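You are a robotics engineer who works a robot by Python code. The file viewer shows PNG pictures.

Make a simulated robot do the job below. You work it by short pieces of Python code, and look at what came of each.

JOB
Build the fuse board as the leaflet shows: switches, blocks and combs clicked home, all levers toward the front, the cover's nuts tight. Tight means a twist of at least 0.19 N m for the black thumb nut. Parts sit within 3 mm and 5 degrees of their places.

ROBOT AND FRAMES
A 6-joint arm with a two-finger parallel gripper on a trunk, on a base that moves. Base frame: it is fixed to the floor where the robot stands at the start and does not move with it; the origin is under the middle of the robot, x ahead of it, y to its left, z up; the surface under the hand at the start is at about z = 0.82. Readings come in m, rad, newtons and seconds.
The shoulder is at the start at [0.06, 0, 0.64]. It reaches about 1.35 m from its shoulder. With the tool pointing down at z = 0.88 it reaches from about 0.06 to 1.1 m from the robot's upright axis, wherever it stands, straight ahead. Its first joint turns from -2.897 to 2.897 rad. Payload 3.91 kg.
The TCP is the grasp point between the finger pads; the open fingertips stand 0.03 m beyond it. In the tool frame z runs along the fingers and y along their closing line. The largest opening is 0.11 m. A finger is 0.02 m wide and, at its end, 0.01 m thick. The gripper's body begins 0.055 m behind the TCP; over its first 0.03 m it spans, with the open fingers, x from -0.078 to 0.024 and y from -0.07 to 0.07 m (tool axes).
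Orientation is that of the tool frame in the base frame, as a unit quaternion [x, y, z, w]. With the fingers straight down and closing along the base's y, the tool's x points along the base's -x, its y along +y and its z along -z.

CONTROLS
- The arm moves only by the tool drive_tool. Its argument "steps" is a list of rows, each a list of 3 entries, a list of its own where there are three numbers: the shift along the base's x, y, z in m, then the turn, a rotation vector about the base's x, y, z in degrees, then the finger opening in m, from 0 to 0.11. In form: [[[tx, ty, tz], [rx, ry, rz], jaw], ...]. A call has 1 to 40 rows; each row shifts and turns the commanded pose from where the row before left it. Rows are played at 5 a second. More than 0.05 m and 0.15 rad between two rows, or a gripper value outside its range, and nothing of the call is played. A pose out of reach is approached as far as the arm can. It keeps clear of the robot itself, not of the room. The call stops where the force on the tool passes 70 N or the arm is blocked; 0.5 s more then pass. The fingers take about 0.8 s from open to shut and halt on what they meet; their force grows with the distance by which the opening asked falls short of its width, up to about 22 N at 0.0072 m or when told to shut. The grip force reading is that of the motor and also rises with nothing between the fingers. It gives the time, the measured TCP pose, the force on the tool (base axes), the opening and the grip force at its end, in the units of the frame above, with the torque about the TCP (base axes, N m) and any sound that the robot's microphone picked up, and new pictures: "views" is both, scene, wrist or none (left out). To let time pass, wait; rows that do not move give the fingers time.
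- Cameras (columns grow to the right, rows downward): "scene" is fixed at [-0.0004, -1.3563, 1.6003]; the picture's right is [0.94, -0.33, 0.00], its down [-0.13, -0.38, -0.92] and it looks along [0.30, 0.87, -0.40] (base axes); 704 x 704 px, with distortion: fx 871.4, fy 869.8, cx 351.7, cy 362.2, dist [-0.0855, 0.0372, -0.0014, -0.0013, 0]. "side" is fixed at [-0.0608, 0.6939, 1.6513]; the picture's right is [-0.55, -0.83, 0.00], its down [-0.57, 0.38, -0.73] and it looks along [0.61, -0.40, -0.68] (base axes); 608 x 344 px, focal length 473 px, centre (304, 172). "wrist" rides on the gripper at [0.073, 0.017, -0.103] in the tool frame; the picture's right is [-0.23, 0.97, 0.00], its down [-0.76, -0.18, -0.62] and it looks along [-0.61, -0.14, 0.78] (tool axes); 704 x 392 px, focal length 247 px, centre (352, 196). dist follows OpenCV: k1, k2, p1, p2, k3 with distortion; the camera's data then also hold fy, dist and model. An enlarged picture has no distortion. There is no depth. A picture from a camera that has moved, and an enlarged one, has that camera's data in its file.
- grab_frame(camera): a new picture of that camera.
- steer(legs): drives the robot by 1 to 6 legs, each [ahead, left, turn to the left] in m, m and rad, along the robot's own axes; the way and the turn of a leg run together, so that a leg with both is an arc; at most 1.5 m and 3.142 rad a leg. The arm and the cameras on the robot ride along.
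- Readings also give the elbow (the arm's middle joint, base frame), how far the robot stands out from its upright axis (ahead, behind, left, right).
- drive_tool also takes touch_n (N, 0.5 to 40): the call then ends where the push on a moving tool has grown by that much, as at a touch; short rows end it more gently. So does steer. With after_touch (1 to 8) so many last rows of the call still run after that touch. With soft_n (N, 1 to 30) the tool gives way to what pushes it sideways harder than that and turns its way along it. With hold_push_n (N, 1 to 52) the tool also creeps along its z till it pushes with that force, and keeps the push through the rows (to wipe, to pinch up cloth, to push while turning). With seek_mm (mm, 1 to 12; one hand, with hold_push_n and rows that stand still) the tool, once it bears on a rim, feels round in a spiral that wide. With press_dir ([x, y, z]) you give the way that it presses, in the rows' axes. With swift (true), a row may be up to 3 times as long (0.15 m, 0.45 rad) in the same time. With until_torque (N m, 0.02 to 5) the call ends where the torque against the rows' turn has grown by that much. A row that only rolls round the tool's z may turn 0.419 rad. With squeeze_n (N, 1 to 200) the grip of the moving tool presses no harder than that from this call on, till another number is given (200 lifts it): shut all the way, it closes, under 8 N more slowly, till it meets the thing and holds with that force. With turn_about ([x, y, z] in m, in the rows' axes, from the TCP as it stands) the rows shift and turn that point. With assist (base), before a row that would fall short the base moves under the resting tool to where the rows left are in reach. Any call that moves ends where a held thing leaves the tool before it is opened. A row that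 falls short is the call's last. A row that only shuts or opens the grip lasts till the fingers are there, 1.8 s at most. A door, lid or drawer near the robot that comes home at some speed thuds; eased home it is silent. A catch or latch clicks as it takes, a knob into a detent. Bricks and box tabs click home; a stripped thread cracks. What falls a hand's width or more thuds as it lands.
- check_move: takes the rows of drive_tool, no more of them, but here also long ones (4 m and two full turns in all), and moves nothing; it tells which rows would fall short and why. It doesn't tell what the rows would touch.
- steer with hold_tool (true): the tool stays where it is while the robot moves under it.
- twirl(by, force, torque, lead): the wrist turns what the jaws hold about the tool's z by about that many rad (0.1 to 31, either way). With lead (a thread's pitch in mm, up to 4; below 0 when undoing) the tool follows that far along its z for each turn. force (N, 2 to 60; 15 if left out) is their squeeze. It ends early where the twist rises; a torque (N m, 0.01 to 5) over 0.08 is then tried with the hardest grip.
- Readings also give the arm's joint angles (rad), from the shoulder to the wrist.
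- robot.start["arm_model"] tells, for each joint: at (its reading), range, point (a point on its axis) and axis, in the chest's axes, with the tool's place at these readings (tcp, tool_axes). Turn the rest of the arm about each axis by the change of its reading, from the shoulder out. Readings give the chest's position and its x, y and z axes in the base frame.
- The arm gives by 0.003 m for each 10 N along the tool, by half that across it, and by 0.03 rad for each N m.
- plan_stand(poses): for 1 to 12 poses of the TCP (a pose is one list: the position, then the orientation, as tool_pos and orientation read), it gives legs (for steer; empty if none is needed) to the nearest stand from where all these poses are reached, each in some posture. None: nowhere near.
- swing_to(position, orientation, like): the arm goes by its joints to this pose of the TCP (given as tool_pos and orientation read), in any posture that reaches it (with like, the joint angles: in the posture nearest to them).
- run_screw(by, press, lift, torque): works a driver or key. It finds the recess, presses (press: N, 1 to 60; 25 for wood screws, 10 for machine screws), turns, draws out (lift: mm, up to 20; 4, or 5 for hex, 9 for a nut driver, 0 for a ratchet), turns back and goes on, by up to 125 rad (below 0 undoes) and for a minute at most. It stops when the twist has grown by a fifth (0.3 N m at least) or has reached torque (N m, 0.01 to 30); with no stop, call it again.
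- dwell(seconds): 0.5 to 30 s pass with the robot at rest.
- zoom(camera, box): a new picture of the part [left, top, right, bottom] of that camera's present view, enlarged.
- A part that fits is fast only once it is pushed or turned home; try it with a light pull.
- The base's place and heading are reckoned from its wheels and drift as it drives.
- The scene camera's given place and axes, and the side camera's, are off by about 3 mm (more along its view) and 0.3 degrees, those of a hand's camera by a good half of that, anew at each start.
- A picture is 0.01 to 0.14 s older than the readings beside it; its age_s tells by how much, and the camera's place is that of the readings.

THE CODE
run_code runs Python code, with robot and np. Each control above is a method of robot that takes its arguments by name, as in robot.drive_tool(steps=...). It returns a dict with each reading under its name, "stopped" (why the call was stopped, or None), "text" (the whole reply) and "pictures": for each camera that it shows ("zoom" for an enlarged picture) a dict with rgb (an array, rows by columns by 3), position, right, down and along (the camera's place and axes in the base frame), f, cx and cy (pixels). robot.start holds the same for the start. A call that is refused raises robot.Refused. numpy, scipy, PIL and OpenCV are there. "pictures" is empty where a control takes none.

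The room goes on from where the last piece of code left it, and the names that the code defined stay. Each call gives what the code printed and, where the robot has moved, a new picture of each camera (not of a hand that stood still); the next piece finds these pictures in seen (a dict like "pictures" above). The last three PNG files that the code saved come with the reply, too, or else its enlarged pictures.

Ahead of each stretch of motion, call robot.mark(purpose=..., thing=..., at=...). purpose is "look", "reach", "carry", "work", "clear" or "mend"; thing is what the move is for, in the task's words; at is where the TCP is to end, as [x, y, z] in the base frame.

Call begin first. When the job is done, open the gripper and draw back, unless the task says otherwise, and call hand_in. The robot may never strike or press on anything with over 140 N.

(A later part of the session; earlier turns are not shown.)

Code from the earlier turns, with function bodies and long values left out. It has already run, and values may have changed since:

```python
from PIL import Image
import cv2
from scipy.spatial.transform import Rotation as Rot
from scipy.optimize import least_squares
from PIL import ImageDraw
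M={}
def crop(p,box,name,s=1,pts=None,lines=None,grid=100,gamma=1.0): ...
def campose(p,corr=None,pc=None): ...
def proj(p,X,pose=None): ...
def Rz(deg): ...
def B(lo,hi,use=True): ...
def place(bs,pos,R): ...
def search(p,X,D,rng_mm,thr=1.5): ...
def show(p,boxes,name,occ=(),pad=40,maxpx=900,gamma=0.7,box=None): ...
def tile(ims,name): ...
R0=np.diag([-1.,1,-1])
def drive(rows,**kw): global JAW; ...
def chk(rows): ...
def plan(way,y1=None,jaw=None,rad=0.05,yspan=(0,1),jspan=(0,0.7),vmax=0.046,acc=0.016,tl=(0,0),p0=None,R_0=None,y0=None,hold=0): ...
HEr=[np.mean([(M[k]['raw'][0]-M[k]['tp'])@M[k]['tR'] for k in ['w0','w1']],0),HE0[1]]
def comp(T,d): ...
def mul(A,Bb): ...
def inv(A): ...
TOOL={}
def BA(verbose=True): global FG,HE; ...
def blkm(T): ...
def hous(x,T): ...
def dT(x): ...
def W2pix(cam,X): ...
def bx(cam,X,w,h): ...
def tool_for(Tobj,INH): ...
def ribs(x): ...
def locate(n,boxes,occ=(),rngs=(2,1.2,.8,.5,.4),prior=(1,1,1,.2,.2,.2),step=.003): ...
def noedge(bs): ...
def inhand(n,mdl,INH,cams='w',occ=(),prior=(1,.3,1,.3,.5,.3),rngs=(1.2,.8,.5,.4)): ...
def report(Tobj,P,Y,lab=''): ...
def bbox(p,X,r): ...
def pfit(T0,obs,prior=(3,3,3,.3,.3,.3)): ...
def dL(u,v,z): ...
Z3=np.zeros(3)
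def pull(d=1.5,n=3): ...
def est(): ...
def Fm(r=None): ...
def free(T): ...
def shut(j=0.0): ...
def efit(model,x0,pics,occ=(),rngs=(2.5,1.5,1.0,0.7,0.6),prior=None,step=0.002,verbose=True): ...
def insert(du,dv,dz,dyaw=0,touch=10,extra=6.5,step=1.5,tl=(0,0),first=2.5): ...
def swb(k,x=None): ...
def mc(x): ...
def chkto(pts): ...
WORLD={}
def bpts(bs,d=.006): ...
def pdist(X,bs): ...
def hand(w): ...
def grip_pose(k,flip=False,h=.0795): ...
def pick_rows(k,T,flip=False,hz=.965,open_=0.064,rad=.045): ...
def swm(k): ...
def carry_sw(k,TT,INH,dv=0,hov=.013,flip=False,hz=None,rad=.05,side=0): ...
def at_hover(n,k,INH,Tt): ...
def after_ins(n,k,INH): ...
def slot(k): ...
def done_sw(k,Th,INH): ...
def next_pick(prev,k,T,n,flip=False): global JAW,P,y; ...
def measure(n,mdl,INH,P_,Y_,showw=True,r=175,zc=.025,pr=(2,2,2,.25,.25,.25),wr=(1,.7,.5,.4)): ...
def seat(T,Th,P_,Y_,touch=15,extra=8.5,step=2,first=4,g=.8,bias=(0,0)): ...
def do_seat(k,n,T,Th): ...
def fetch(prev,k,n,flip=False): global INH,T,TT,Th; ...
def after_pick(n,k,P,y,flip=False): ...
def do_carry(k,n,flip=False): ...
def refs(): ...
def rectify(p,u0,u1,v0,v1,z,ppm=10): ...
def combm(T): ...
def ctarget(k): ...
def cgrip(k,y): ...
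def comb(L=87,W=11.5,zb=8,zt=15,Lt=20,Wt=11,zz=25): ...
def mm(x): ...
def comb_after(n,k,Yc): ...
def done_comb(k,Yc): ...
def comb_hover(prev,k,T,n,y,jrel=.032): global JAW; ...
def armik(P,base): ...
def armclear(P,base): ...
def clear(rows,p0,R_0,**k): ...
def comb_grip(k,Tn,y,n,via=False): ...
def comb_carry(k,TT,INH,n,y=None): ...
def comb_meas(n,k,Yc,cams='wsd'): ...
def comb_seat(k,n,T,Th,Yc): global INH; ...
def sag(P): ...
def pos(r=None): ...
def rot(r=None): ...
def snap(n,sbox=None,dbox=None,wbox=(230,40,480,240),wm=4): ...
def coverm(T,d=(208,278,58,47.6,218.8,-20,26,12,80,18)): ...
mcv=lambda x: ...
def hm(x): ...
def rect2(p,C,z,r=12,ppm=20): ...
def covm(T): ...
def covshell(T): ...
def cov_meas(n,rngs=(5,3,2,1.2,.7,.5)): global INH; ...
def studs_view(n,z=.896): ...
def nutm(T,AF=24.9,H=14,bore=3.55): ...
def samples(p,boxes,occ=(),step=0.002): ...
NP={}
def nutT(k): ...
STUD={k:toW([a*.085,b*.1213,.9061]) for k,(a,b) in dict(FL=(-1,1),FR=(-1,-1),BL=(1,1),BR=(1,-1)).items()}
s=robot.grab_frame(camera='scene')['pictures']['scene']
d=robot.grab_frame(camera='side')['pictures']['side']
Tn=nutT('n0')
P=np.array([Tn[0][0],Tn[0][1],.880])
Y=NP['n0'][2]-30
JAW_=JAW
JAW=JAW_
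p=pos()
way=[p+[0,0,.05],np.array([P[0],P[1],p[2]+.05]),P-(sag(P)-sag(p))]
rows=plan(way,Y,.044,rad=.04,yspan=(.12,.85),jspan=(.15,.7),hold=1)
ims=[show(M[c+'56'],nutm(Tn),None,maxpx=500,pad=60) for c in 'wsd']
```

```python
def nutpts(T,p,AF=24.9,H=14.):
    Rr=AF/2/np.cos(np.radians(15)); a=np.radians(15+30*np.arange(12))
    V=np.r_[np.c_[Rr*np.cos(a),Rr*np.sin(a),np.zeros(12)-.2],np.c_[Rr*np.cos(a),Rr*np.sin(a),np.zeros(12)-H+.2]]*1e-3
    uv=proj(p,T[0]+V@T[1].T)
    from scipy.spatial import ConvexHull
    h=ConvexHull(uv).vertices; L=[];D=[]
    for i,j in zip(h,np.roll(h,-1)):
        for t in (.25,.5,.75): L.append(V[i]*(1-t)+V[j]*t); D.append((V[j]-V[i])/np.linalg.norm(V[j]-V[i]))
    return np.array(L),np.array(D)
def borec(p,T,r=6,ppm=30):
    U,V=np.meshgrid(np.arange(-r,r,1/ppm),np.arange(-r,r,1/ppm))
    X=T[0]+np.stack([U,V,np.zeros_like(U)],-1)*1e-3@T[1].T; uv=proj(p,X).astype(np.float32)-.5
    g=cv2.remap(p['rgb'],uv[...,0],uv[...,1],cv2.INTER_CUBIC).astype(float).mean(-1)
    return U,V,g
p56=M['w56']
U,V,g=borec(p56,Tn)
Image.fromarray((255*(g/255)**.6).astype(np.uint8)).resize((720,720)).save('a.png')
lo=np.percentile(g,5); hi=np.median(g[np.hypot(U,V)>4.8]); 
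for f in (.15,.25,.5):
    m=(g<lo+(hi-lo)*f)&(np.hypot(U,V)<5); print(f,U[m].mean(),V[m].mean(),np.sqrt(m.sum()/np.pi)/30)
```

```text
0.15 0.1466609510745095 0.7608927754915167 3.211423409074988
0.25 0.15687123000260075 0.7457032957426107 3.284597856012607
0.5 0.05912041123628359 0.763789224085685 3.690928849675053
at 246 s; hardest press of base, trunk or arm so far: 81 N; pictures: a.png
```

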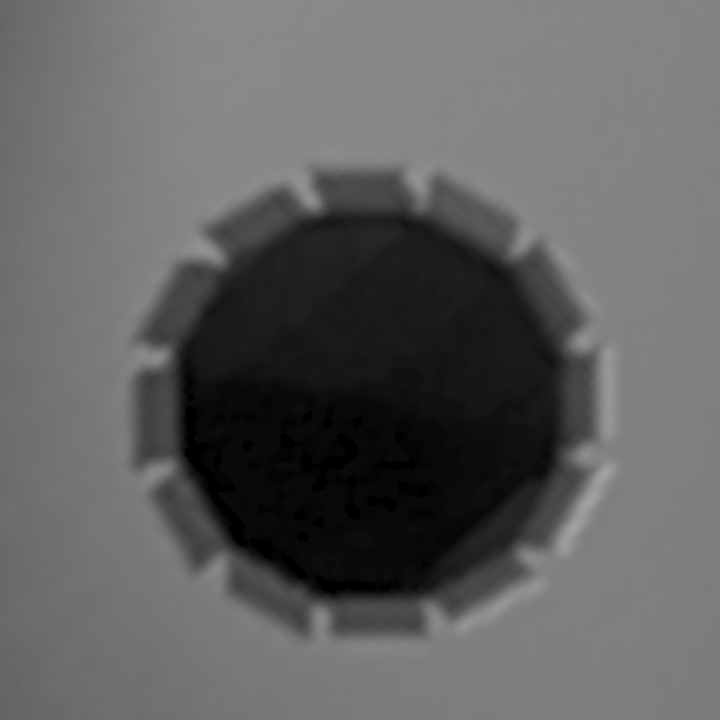

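```python
def nutfit(p,T0,prior=(2,2,.4,.1,.1,3),excl=None,bore=True,verbose=True):
    x=np.zeros(6)
    for rg in (1.5,1.,.6,.4):
        T=comp(T0,dT(x)); L,D=nutpts(T,p)
        if excl is not None:
            k=excl(T[0]+L@T[1].T); L,D=L[k],D[k]
        q,n,ok,sc=search(p,T[0]+L@T[1].T,D@T[1].T,rg); L,q,n=L[ok],q[ok],n[ok]
        if bore:
            U,V,g=borec(p,T); lo=np.percentile(g,5); hi=np.median(g[np.hypot(U,V)>4.8]); m=(g<lo+(hi-lo)*.25)&(np.hypot(U,V)<5)
            ub=proj(p,T[0]+T[1]@np.array([U[m].mean(),V[m].mean(),0])*1e-3); rb=np.sqrt(m.sum()/np.pi)/30
        def res(x):
            T=comp(T0,dT(x)); r=((proj(p,T[0]+L@T[1].T)-q)*n).sum(1)/2
            b=(proj(p,T[0]+T[1]@np.array([0,0,-.0003]))-ub)*1.0 if bore else []
            return np.r_[r,b,x/np.array(prior)]
        s=least_squares(res,x,loss='soft_l1'); x=s.x
    if verbose: print('nutfit',np.round(x,2),'n',len(L),'med px',round(float(np.median(np.abs(s.fun[:len(L)]))*2),2),'bore',(np.round(s.fun[len(L):len(L)+2],2),round(rb,2)) if bore else '')
    return comp(T0,dT(x))
def intool(T,Tt):
    A=mul(inv(Tt),T); a=np.degrees(np.arctan2(A[1][1,0],A[1][0,0])); return np.round(A[0]*1e3,2),round((a+15)%30-15,2)
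Tf=nutfit(p56,Tn); print(Tf[0]*1e3,intool(Tf,TOOL['56']))
Tf2=nutfit(p56,Tn,prior=(2,2,3,.1,.1,3)); print(Tf2[0]*1e3,intool(Tf2,TOOL['56']))
print(TOOL['56'][0]*1e3, Rot.from_matrix(TOOL['56'][1]@(Rz(Y)@R0).T).as_rotvec(degrees=True))
def nshow(p,T,s=3,r=110):
    L,D=nutpts(T,p); b=bbox(p,T[0]-T[1][:,2]*.005,r); return crop(p,b,None,s,pts=list(proj(p,T[0]+L@T[1].T))+[proj(p,T[0])],gamma=.6)
nshow(p56,Tf).save('a.png')
```

```text
nutfit [0.06 0.85 0.41 0.01 0.   0.06] n 40 med px 0.4 bore (array([ 0.06, -0.47]), np.float64(3.27))
[351.5041  11.2612 839.4101] (array([ 0.96,  0.72, 38.73]), np.float64(-0.05))
nutfit [-0.16  1.03  0.97  0.    0.   -0.04] n 40 med px 0.13 bore (array([ 0.06, -0.39]), np.float64(3.26))
[351.2972  11.4515 839.9673] (array([ 1.23,  0.77, 38.17]), np.float64(0.05))
[351.743   10.1536 878.1417] [-0.0145 -0.2877  0.0131]
at 246 s; hardest press of base, trunk or arm so far: 81 N; pictures: a.png
```

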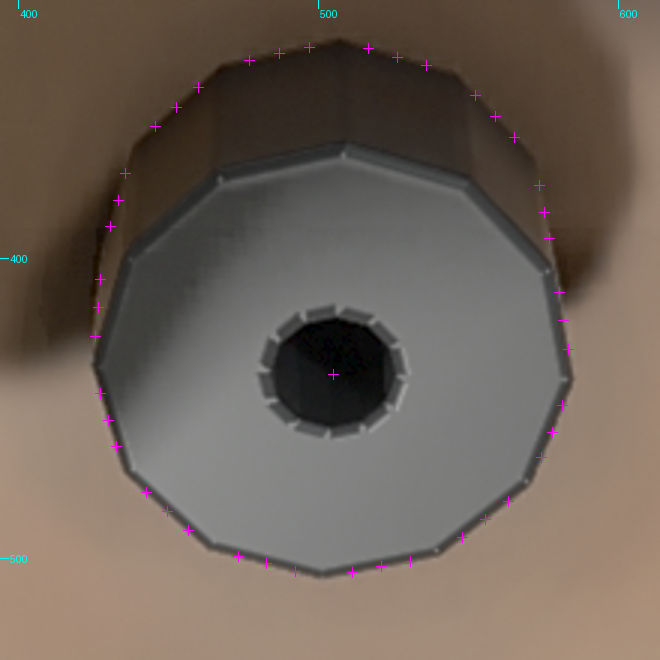

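```python
def descend_to(Tt,Pgoal,Ygoal,n=4,jaw=None,hold=1):
    d=Pgoal-Tt[0]; rv=Rot.from_matrix(Rz(Ygoal)@R0@Tt[1].T).as_rotvec(degrees=True); j=JAW if jaw is None else jaw
    wz={3:[.35,.45,.2],4:[.22,.36,.28,.14]}[n]; wl={3:[.6,.4,0],4:[.5,.5,0,0]}[n]
    print('move',d*1e3,rv)
    return [[np.r_[d[:2]*b,d[2]*a],rv*b,j] for a,b in zip(wz,wl)]+[[Z3,Z3,j]]*hold
Nw=(Tf[0]+Tf2[0])/2
rows=descend_to(TOOL['56'],np.array([Nw[0],Nw[1],Nw[2]+.0195]),Y,jaw=.036)
drive(rows)
snap(57,wbox=(290,110,420,230),wm=6)
Tf=nutfit(M['w57'],(Nw,Tn[1]),prior=(2,2,1,.1,.1,3)); print(Tf[0]*1e3,intool(Tf,TOOL['57']))
nshow(M['w57'],Tf,s=2,r=200).save('a.png')
```

```text
move [ -0.3424   1.2028 -18.953 ] [ 0.0145  0.2877 -0.0131]
t=247.3 pos [351.2504  13.0673 865.9   ] yaw -31.94 tilt [ 0.69 -0.08] F [-0.5, -1.5, 14.9] M [0.37, -0.12, 0.04] w 0.0356 ff 0.0 stop None ["joints allow a turn about the tool's z of: [2.967, -2.967]", 'hardest press of base, trunk or arm so far: 81 N', 'stops so far: 1']
nutfit [-0.44  1.31  0.36  0.01  0.   -0.17] n 42 med px 0.12 bore (array([-0.  , -0.66]), np.float64(3.25))
[351.0132  12.6851 840.0514] (array([ 0.66, -0.45, 25.58]), np.float64(0.28))
at 247 s; hardest press of base, trunk or arm so far: 81 N; pictures: scene, wrist, side, a.png
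```

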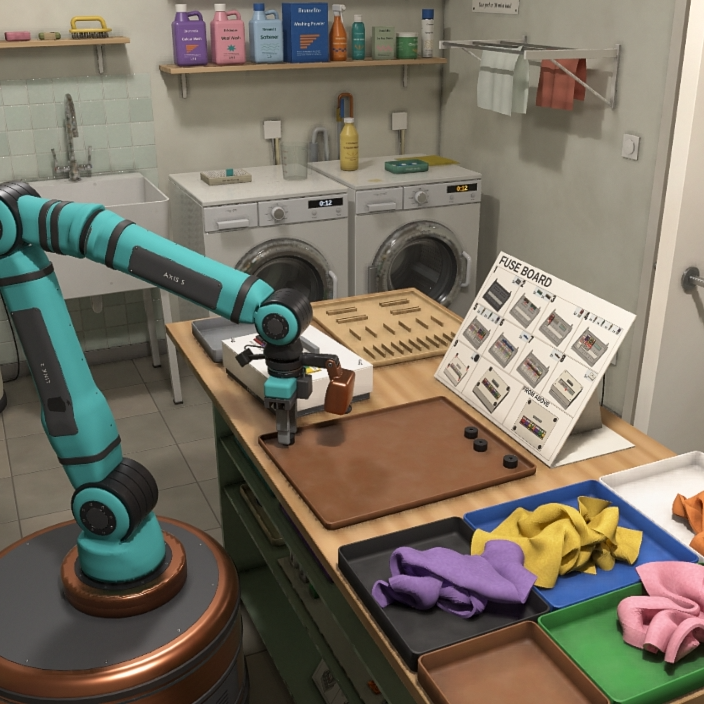

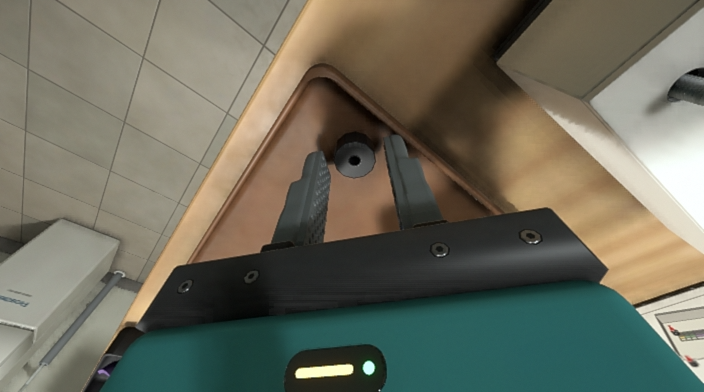

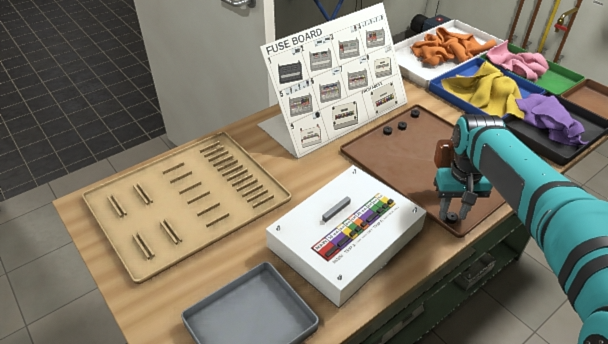

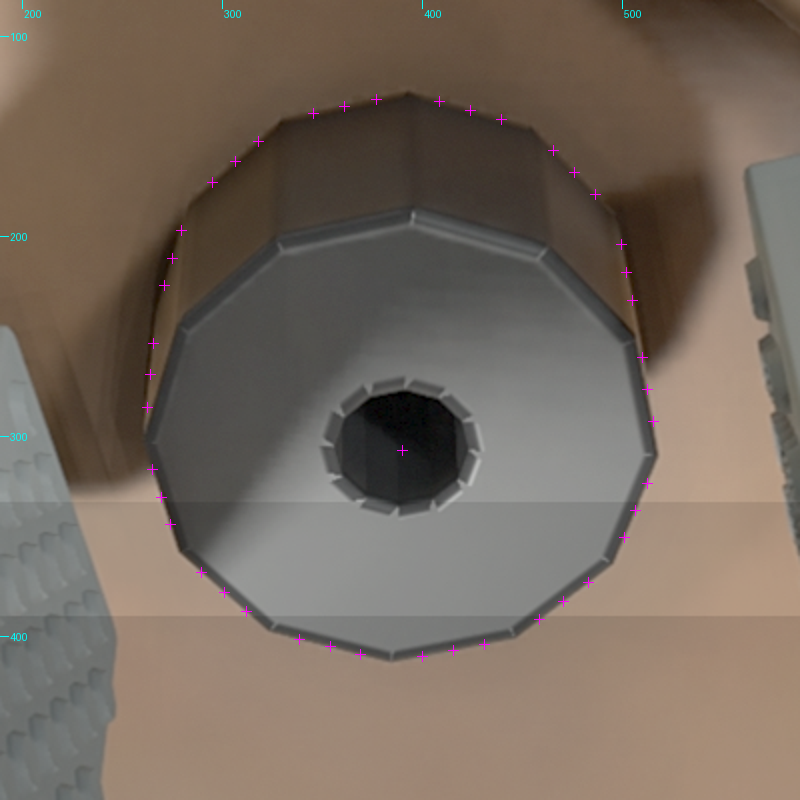

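```python
def rect3(p,C,z,r=50,ppm=9):
    U,V=np.meshgrid(np.arange(-r,r,1/ppm),np.arange(r,-r,-1/ppm))
    X=np.stack([C[0]+U/1e3,C[1]+V/1e3,np.full_like(U,z)],-1); uv=proj(p,X).astype(np.float32)-.5
    im=Image.fromarray((255*(cv2.remap(p['rgb'],uv[...,0],uv[...,1],cv2.INTER_CUBIC)/255.)**.7).astype(np.uint8)); d=ImageDraw.Draw(im)
    for i in range(-r,r+1,5):
        L=6 if i%10 else 14; d.line([((i+r)*ppm,r*ppm-L/2),((i+r)*ppm,r*ppm+L/2)],fill=(255,0,255)); d.line([(r*ppm-L/2,(i+r)*ppm),(r*ppm+L/2,(i+r)*ppm)],fill=(255,0,255))
    return im
snap('57b',sbox=bx('scene',Tn[0]+[0,0,.0],110,110),dbox=bx('side',Tn[0]+[0,0,.0],100,100))
tile([rect3(M['w56'],Nw,.836),rect3(M['w57b'],Nw,.836)],'a.png')
tile([crop(M['s57b'],[0,0,660,660],None,1.2,gamma=.7),crop(M['d57b'],[0,0,600,600],None,1.3,gamma=.7)],'b.png')
print(robot.dwell.__doc__ if hasattr(robot.dwell,'__doc__') else '')
```

```text
None
at 247 s; hardest press of base, trunk or arm so far: 81 N; pictures: a.png, b.png
```

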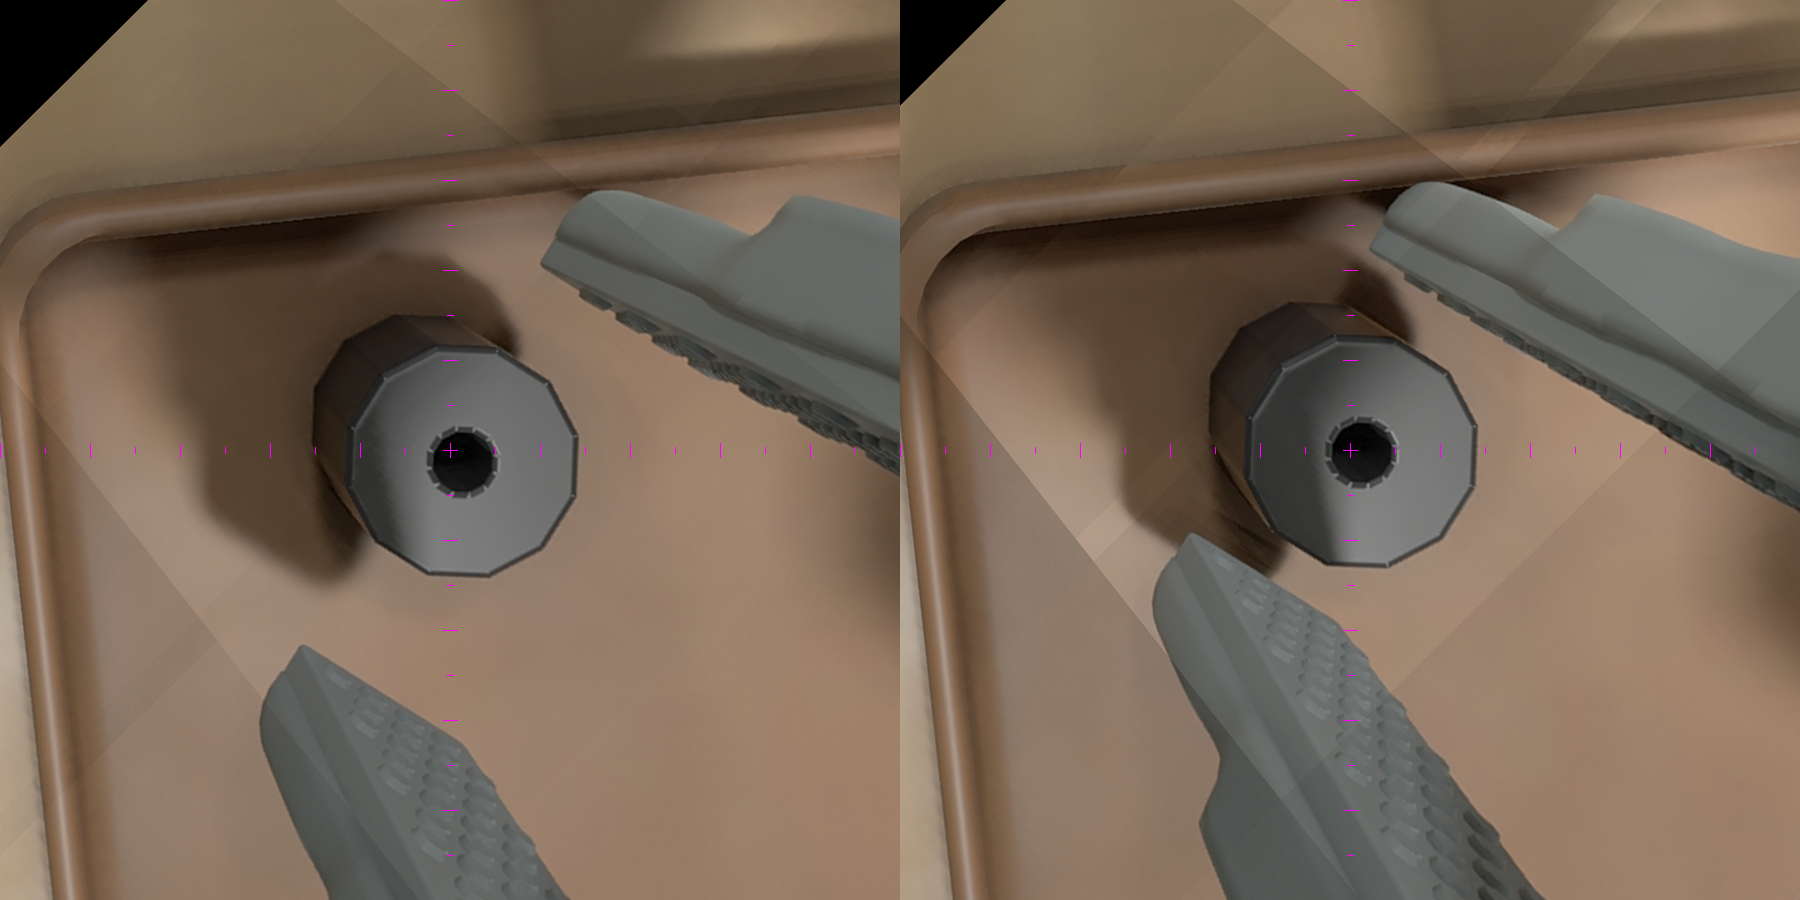

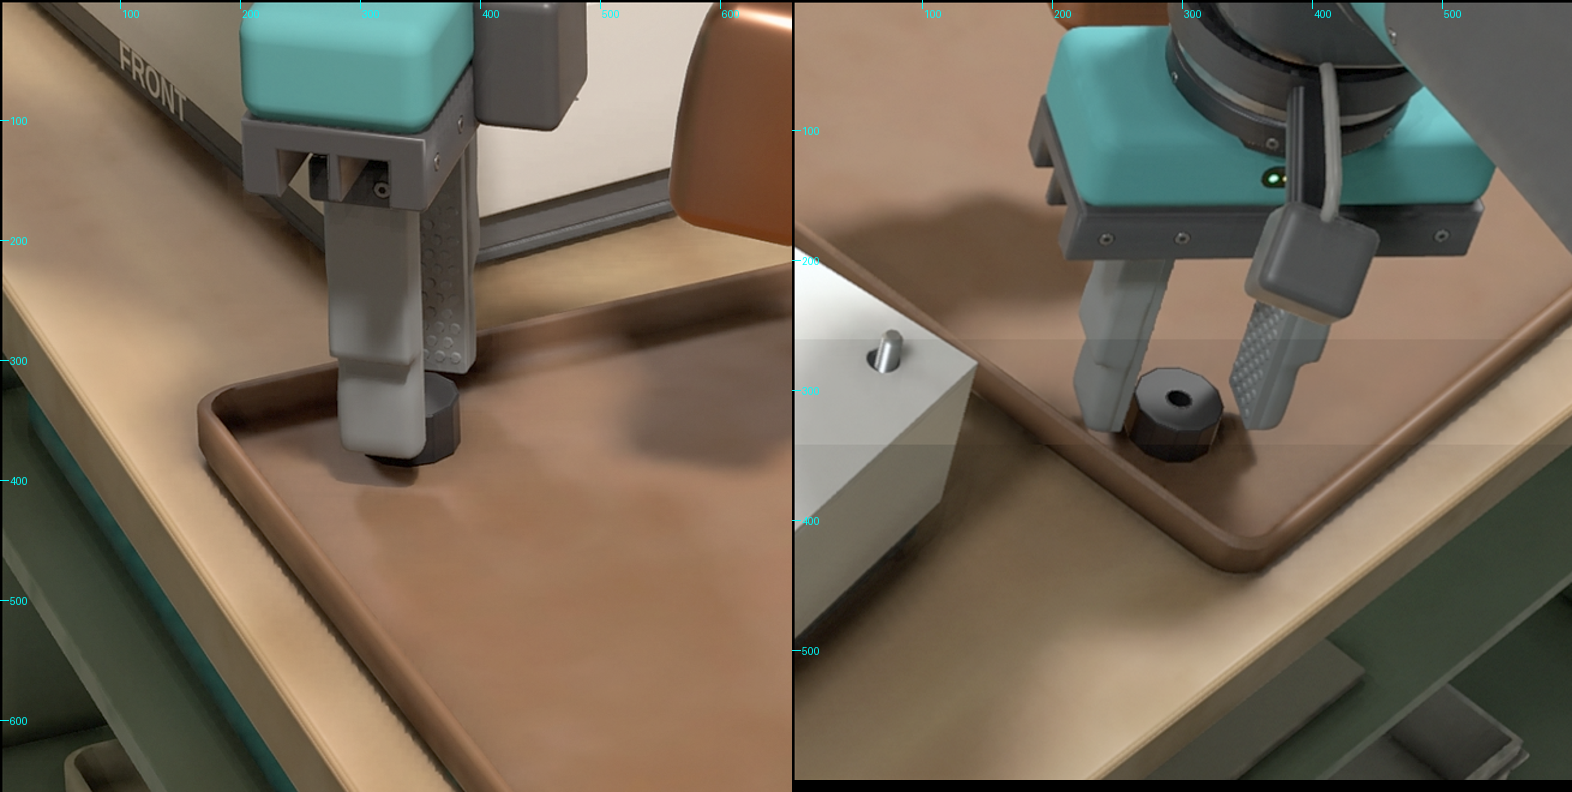

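```python
robot.mark(purpose='mend',thing='black thumb nut',at=[float(Nw[0]),float(Nw[1]),.859])
drive([[[0,0,.0045],Z3,.036],[[0,0,.003],Z3,.030],[Z3,Z3,.030]])
robot.mark(purpose='reach',thing='black thumb nut',at=[float(Nw[0]),float(Nw[1]),.859])
drive([[[0,0,-.004],Z3,.030],[[0,0,-.0035],Z3,.030],[Z3,Z3,.030]],touch_n=4)
snap(58,wbox=(290,110,420,230),wm=6)
Tf=nutfit(M['w58'],(Nw,Tn[1]),prior=(2,2,1,.1,.1,3)); print(Tf[0]*1e3,intool(Tf,TOOL['58']))
nshow(M['w58'],Tf,s=2,r=200).save('a.png')
```

```text
t=248.0 pos [351.4515  13.3666 866.4   ] yaw -31.94 tilt [0.32 0.27] F [0.0, 0.7, -0.5] M [-0.01, -0.02, -0.01] w 0.0303 ff 0.0 stop None ["joints allow a turn about the tool's z of: [2.967, -2.967]", 'hardest press of base, trunk or arm so far: 81 N', 'stops so far: 1']
t=249.1 pos [351.1515  13.3676 866.2   ] yaw -31.94 tilt [0.32 0.27] F [-0.3, -0.3, -0.1] M [-0.01, 0.0, -0.01] w 0.0304 ff 0.1 stop stopped in row 3: the force on the tool changed by as much as was asked; the commanded pose now lies on the row's line, as far along as the tool got ["joints allow a turn about the tool's z of: [2.967, -2.967]", 'hardest press of base, trunk or arm so far: 81 N', 'stops so far: 1', "stopped in row 3: the force on the tool changed by as much as was asked; the commanded pose now lies on the row's line, as far along as the tool got"]
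nutfit [-1.2  -0.07  0.49  0.    0.01 -0.43] n 42 med px 0.16 bore (array([-0.31, -0.7 ]), np.float64(3.24))
[350.1953  11.3261 840.1798] (array([ 0.3 , -2.28, 25.84]), np.float64(0.53))
at 249 s; hardest press of base, trunk or arm so far: 81 N; pictures: scene, wrist, side, a.png
```

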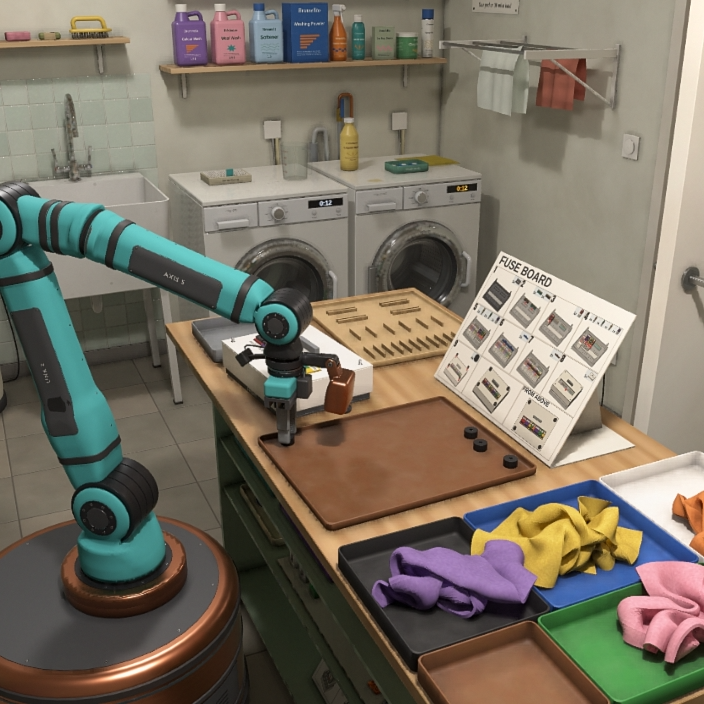

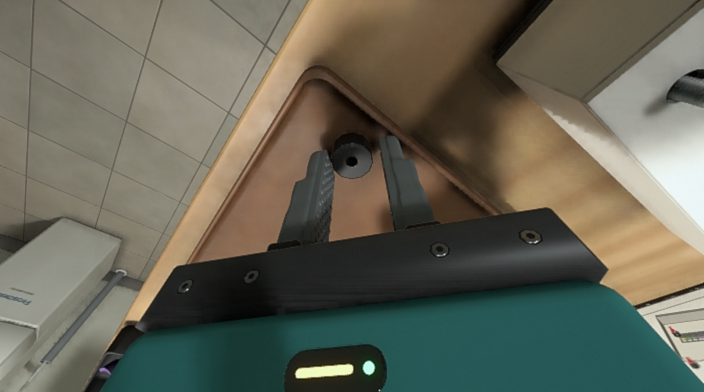

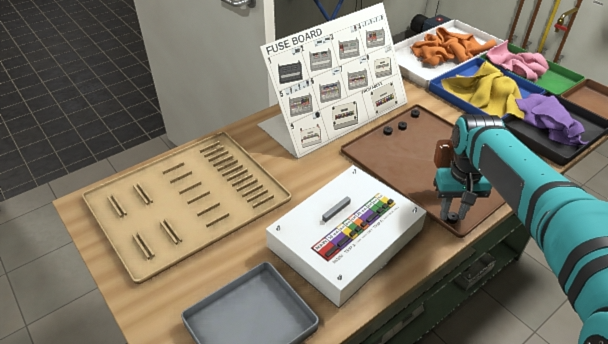

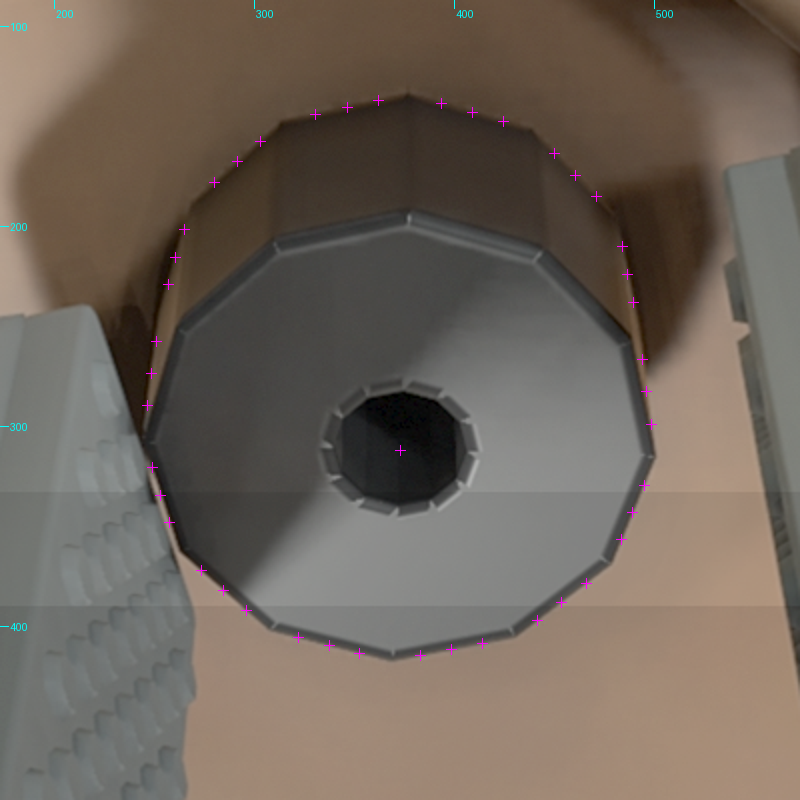

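```python
robot.mark(purpose='mend',thing='black thumb nut',at=[float(Nw[0]),float(Nw[1]),.859])
Tt=TOOL['58']; d=Tf[0]-Tt[0]; d[2]=0; print(d*1e3)
drive([[[0,0,.002],Z3,.030],[d*.9,[-.15,-.1,0],.030],[Z3,Z3,.030]])
snap(59,wbox=(290,110,420,230),wm=6)
Tf=nutfit(M['w59'],Tf,prior=(2,2,1,.1,.1,3)); print(Tf[0]*1e3,intool(Tf,TOOL['59']))
nshow(M['w59'],Tf,s=2,r=200).save('a.png')
```

```text
[-1.5831 -1.6405  0.    ]
t=250.0 pos [350.542   10.6698 867.5   ] yaw -31.94 tilt [0.43 0.24] F [-0.1, -0.6, -0.2] M [0.04, 0.02, -0.01] w 0.0304 ff 0.0 stop None ["joints allow a turn about the tool's z of: [2.967, -2.967]", 'hardest press of base, trunk or arm so far: 81 N', 'stops so far: 1']
nutfit [-0.19 -0.19  0.38  0.01  0.01  0.07] n 42 med px 0.18 bore (array([-0.16, -0.91]), np.float64(3.24))
[349.9999  11.1435 840.5564] (array([ 0.4 ,  0.1 , 27.09]), np.float64(0.44))
at 250 s; hardest press of base, trunk or arm so far: 81 N; pictures: scene, wrist, side, a.png
```

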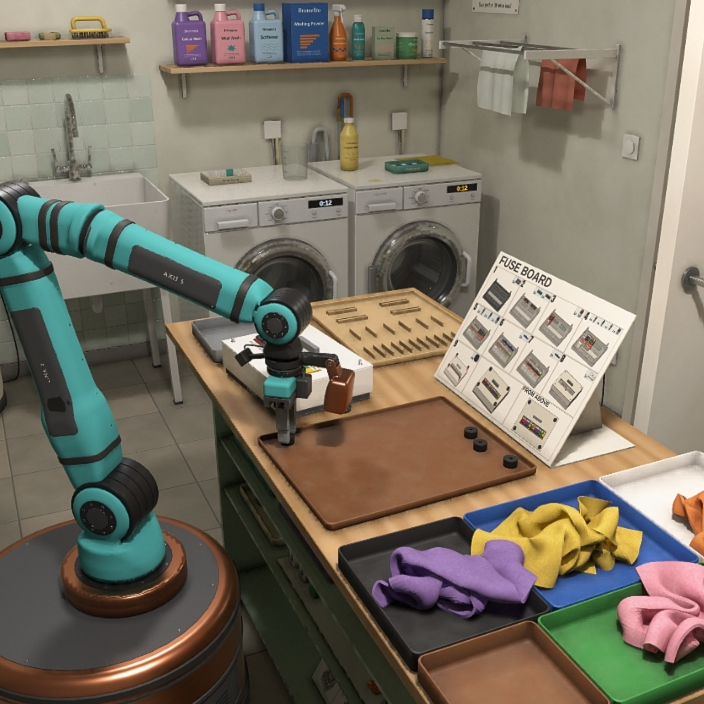

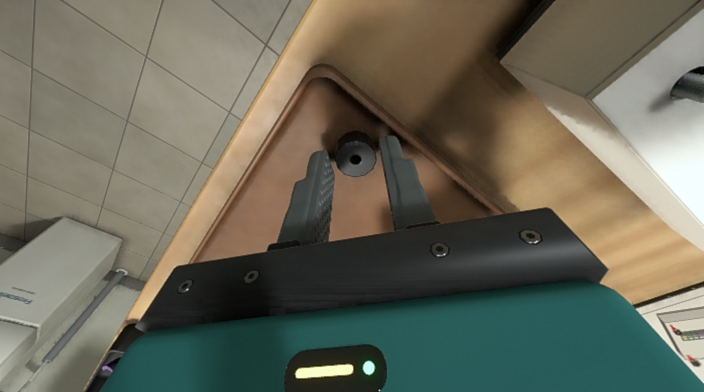

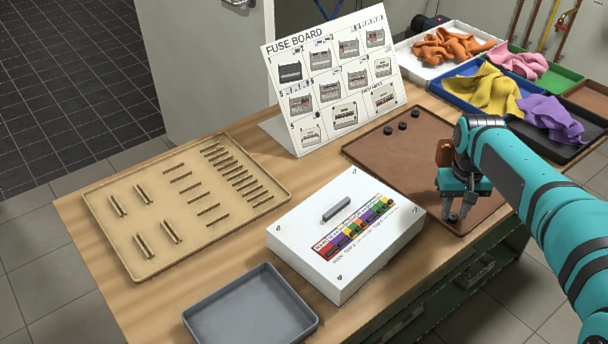

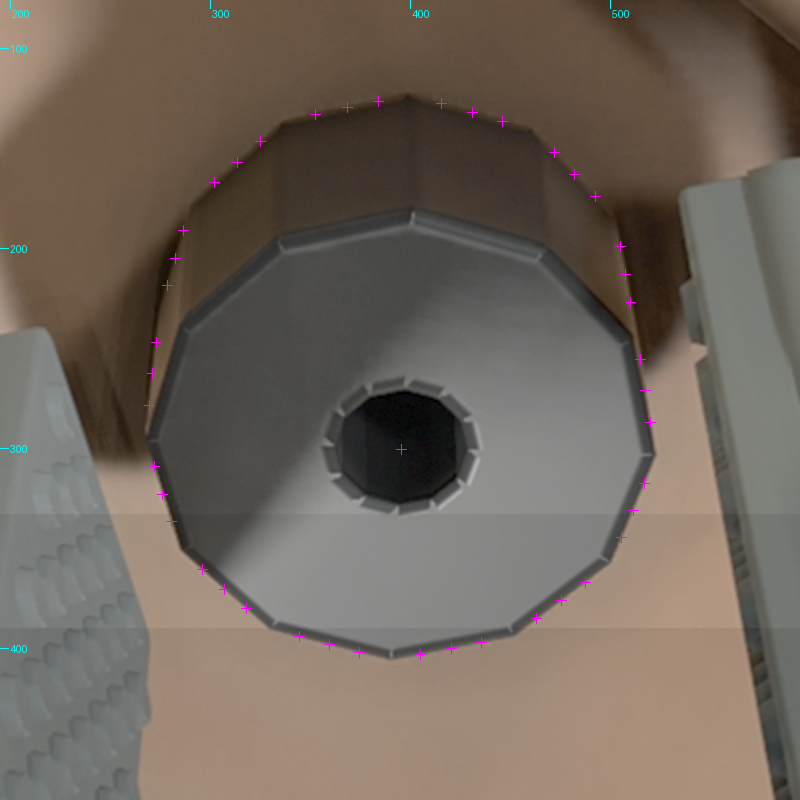

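```python
robot.mark(purpose='reach',thing='black thumb nut',at=[float(Nw[0]),float(Nw[1]),.859])
r=drive([[[0,0,-.0045],Z3,.030],[[0,0,-.004],Z3,.030]],touch_n=4)
if r['stopped'] is None and abs(r['force'][2])<2.5:
    drive(shut(0.))
snap(60,wbox=(290,110,420,230),wm=6)
Tf=nutfit(M['w60'],Tf,prior=(2,2,1,.5,.5,3)); print(Tf[0]*1e3,intool(Tf,TOOL['60']))
nshow(M['w60'],Tf,s=2,r=200).save('a.png')
```

```text
t=250.8 pos [349.5406  10.2732 861.    ] yaw -31.94 tilt [0.32 0.27] F [0.1, -0.1, -0.4] M [0.06, -0.02, -0.02] w 0.0304 ff 0.0 stop None ["joints allow a turn about the tool's z of: [2.967, -2.967]", 'hardest press of base, trunk or arm so far: 81 N', 'stops so far: 1']
t=251.4 pos [349.4409  10.3736 860.8   ] yaw -31.94 tilt [0.32 0.27] F [0.0, 0.3, 0.3] M [-0.01, 0.02, 0.0] w 0.0244 ff 21.5 stop None ['mean force: [-0.34, 0.82, -0.12]', "joints allow a turn about the tool's z of: [2.967, -2.967]", 'hardest press of base, trunk or arm so far: 81 N', 'stops so far: 1']
nutfit [ 0.09 -0.62  0.47  0.07  0.3  -0.2 ] n 42 med px 0.62 bore (array([ 0.26, -0.78]), np.float64(3.26))
[350.0678  10.5156 841.0257] (array([-0.07,  0.17, 20.04]), np.float64(0.63))
at 251 s; hardest press of base, trunk or arm so far: 81 N; pictures: scene, wrist, side, a.png
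```

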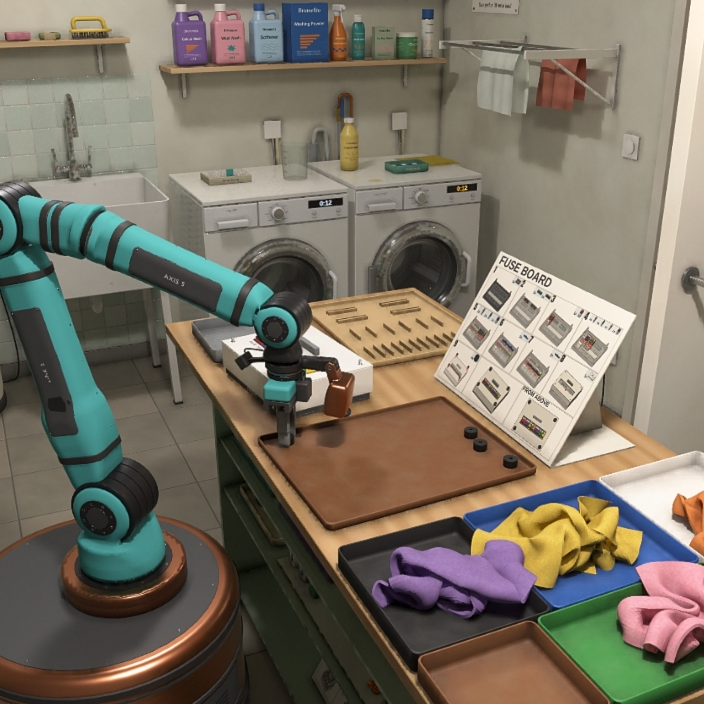

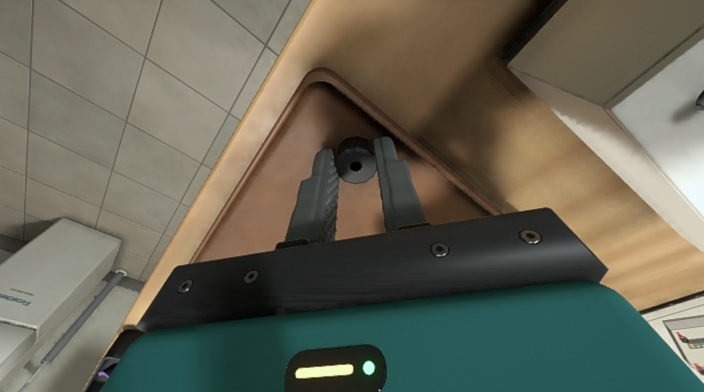

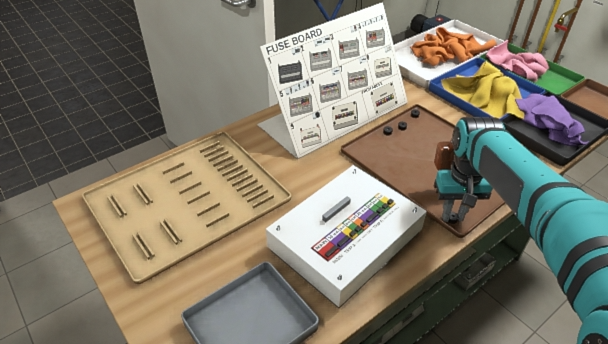

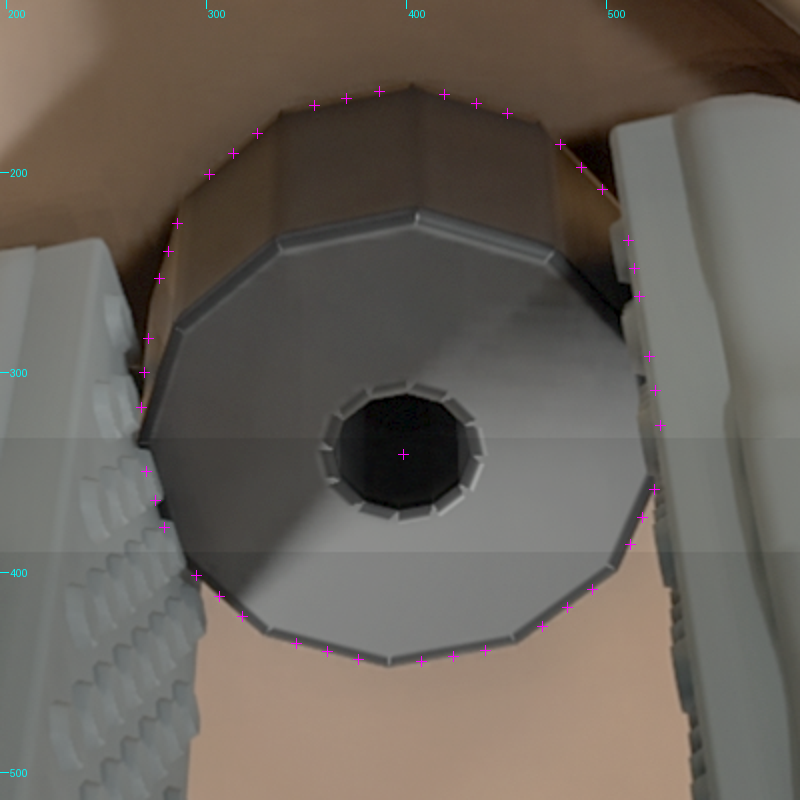

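```python
INH=mul(inv(TOOL['60']),Tf); print(INH[0]*1e3)
WORLD.pop('n0'); 
NUTB=[B([-13,-13,20],[13,13,34.5],False)]
S=STUD['FR']+[.00025,0,0]; PH=S+[0,0,.005+.0345]; Y=88.
p=pos(); off=np.array([-.3,-1.0,-.5])*1e-3
way=[np.array([p[0],p[1],.965]),np.array([PH[0],PH[1],.965]),PH-off]
rows=plan(way,Y,0.,rad=.03,yspan=(.15,.92),hold=1)
out=clear(rows,p,rot(),held=NUTB,thr=.02)
if all(v[0]>4 for v in out.values()):
    robot.mark(purpose='carry',thing='black thumb nut',at=[float(v) for v in S+[0,0,.032]])
    drive(rows)
    snap(61,sbox=bx('scene',S,110,110),dbox=bx('side',S,100,100),wbox=(180,20,530,240))
    tile([show(M['w61'],WORLD['cover']+WORLD['base'],None,maxpx=900,box=[0,0,1400,880]),crop(M['s61'],[180,180,480,480],None,2,gamma=.7),crop(M['d61'],[200,200,400,400],None,2,gamma=.7)],'a.png')
```

```text
[-0.0732  0.1731 20.0353]
clearance {'base': (5.6, 19), 'cover': (15.6, 18)} of 20
arm {'table': 178, 'grey': 259, 'base': 121, 'cover': 124}
t=255.7 pos [378.9186 118.1717 945.2   ] yaw 87.81 tilt [ 0.24 -0.09] F [-0.3, 0.2, 0.1] M [0.03, 0.01, -0.03] w 0.0244 ff 22.0 stop None ["joints allow a turn about the tool's z of: [4.712, -1.047]", 'hardest press of base, trunk or arm so far: 81 N', 'stops so far: 1']
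at 256 s; hardest press of base, trunk or arm so far: 81 N; pictures: scene, wrist, side, a.png
```

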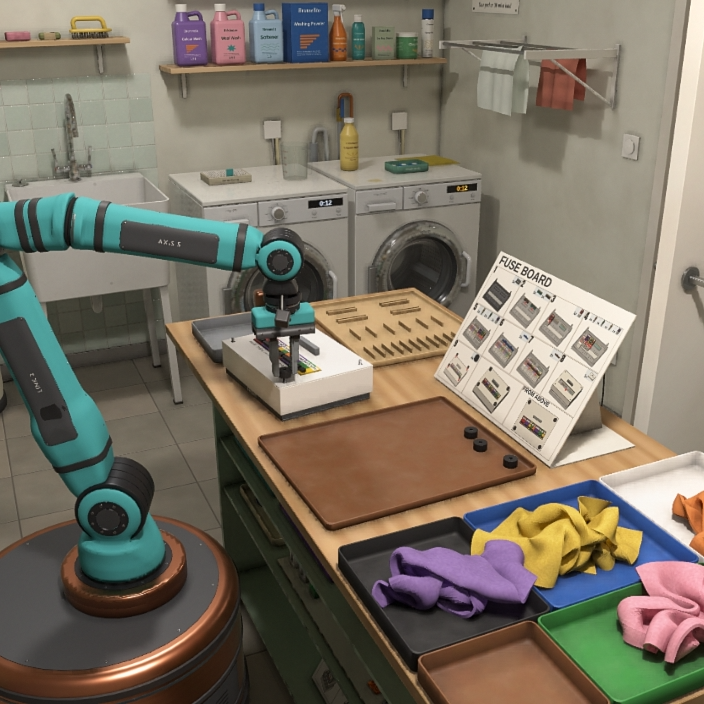

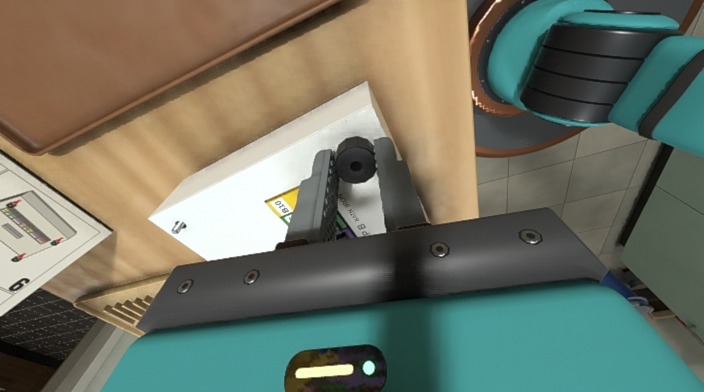

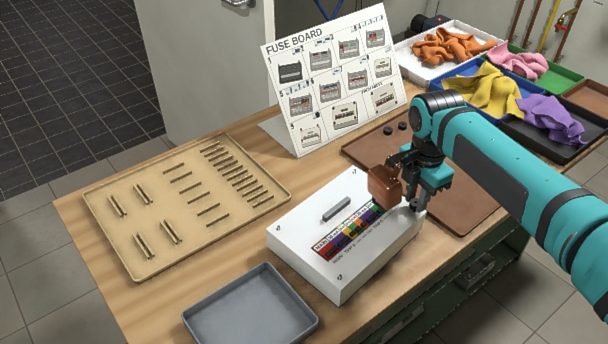

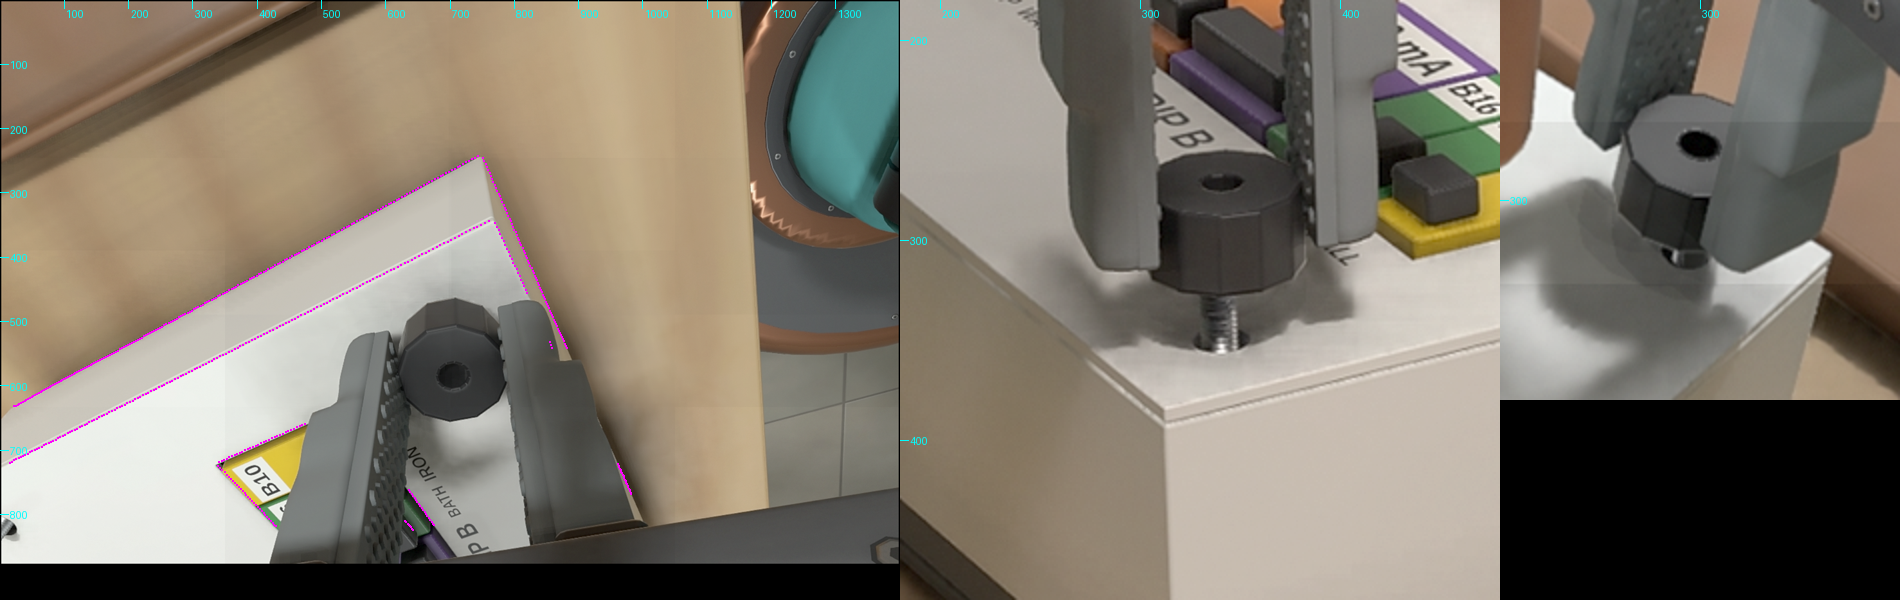

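```python
occn=place(NUTB,*TOOL['61'])
T61=locate(61,WORLD['cover'],occ=occn)
N=mul(T61,INH); Nb=N[0]-N[1][:,2]*.014
print('nut bottom - stud',(Nb-S)*1e3,'axis',N[1][:,2])
def nutfit2(pics,T0,prior=(2,2,2,.1,.1,2),tool=None):
    x=np.zeros(6)
    for rg in (1.5,1.,.6,.4):
        T=comp(T0,dT(x)); dat=[]
        for p in pics:
            L,D=nutpts(T,p); X=T[0]+L@T[1].T
            o=campose(p)[0]; keep=np.ones(len(X),bool)
            if tool is not None:
                for i,xx in enumerate(X):
                    ts=np.linspace(-.03,.06,60)[:,None]; ln=xx+ts*(o-xx)/np.linalg.norm(o-xx); q=(ln-tool[0])@tool[1]*1e3
                    keep[i]=not np.any((np.abs(q[:,0])<11)&(np.abs(q[:,1])>11.5)&(np.abs(q[:,1])<24)&(q[:,2]<31))
            L,D=L[keep],D[keep]
            if len(L)==0: continue
            q,n,ok,sc=search(p,T[0]+L@T[1].T,D@T[1].T,rg); dat.append((p,L[ok],q[ok],n[ok]))
        def res(x):
            T=comp(T0,dT(x)); return np.r_[np.concatenate([((proj(p,T[0]+L@T[1].T)-q)*n).sum(1)/1.5 for p,L,q,n in dat]),x/np.array(prior)]
        s=least_squares(res,x,loss='soft_l1'); x=s.x
    print('nutfit2',np.round(x,2),[len(d[1]) for d in dat],'med',np.median(np.abs(s.fun[:-6]))*1.5)
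    return comp(T0,dT(x))
N2=nutfit2([M['s61'],M['d61']],N,tool=T61); print('fixed cams: nut bottom - stud',(N2[0]-N2[1][:,2]*.014-S)*1e3)
def sshow(p,N,S,s,r):
    L,D=nutpts(N,p); pts=list(proj(p,N[0]+L@N[1].T))+[proj(p,N[0])]
    o=campose(p)[0]; h=np.cross(o-S,[0,0,1]); h/=np.linalg.norm(h)
    lines=[[proj(p,S+h*.003*k+[0,0,-.001]),proj(p,S+h*.003*k+[0,0,-.010])] for k in(-1,1)]
    return crop(p,bbox(p,S+[0,0,.004],r),None,s,pts=pts,lines=lines,gamma=.6)
tile([sshow(M['s61'],N,S,6,70),sshow(M['d61'],N,S,6,70)],'a.png')
```

```text
fit [ 0.07 -0.05  0.87 -0.02  0.04 -0.02] n 190 med 0.07
tool [378.2087 117.486  944.0814] minus read [-0.7099 -0.6858 -1.1186] [-0.0468  0.0581 -0.0925]
nut bottom - stud [1.3903 2.1483 3.9466] axis [-0.0041 -0.0039  1.    ]
nutfit2 [ 0.16  0.19 -0.87 -0.01 -0.01  0.01] [25, 13] med 0.4426044555969233
fixed cams: nut bottom - stud [1.1546 2.2097 3.0748]
at 256 s; hardest press of base, trunk or arm so far: 81 N; pictures: a.png
```

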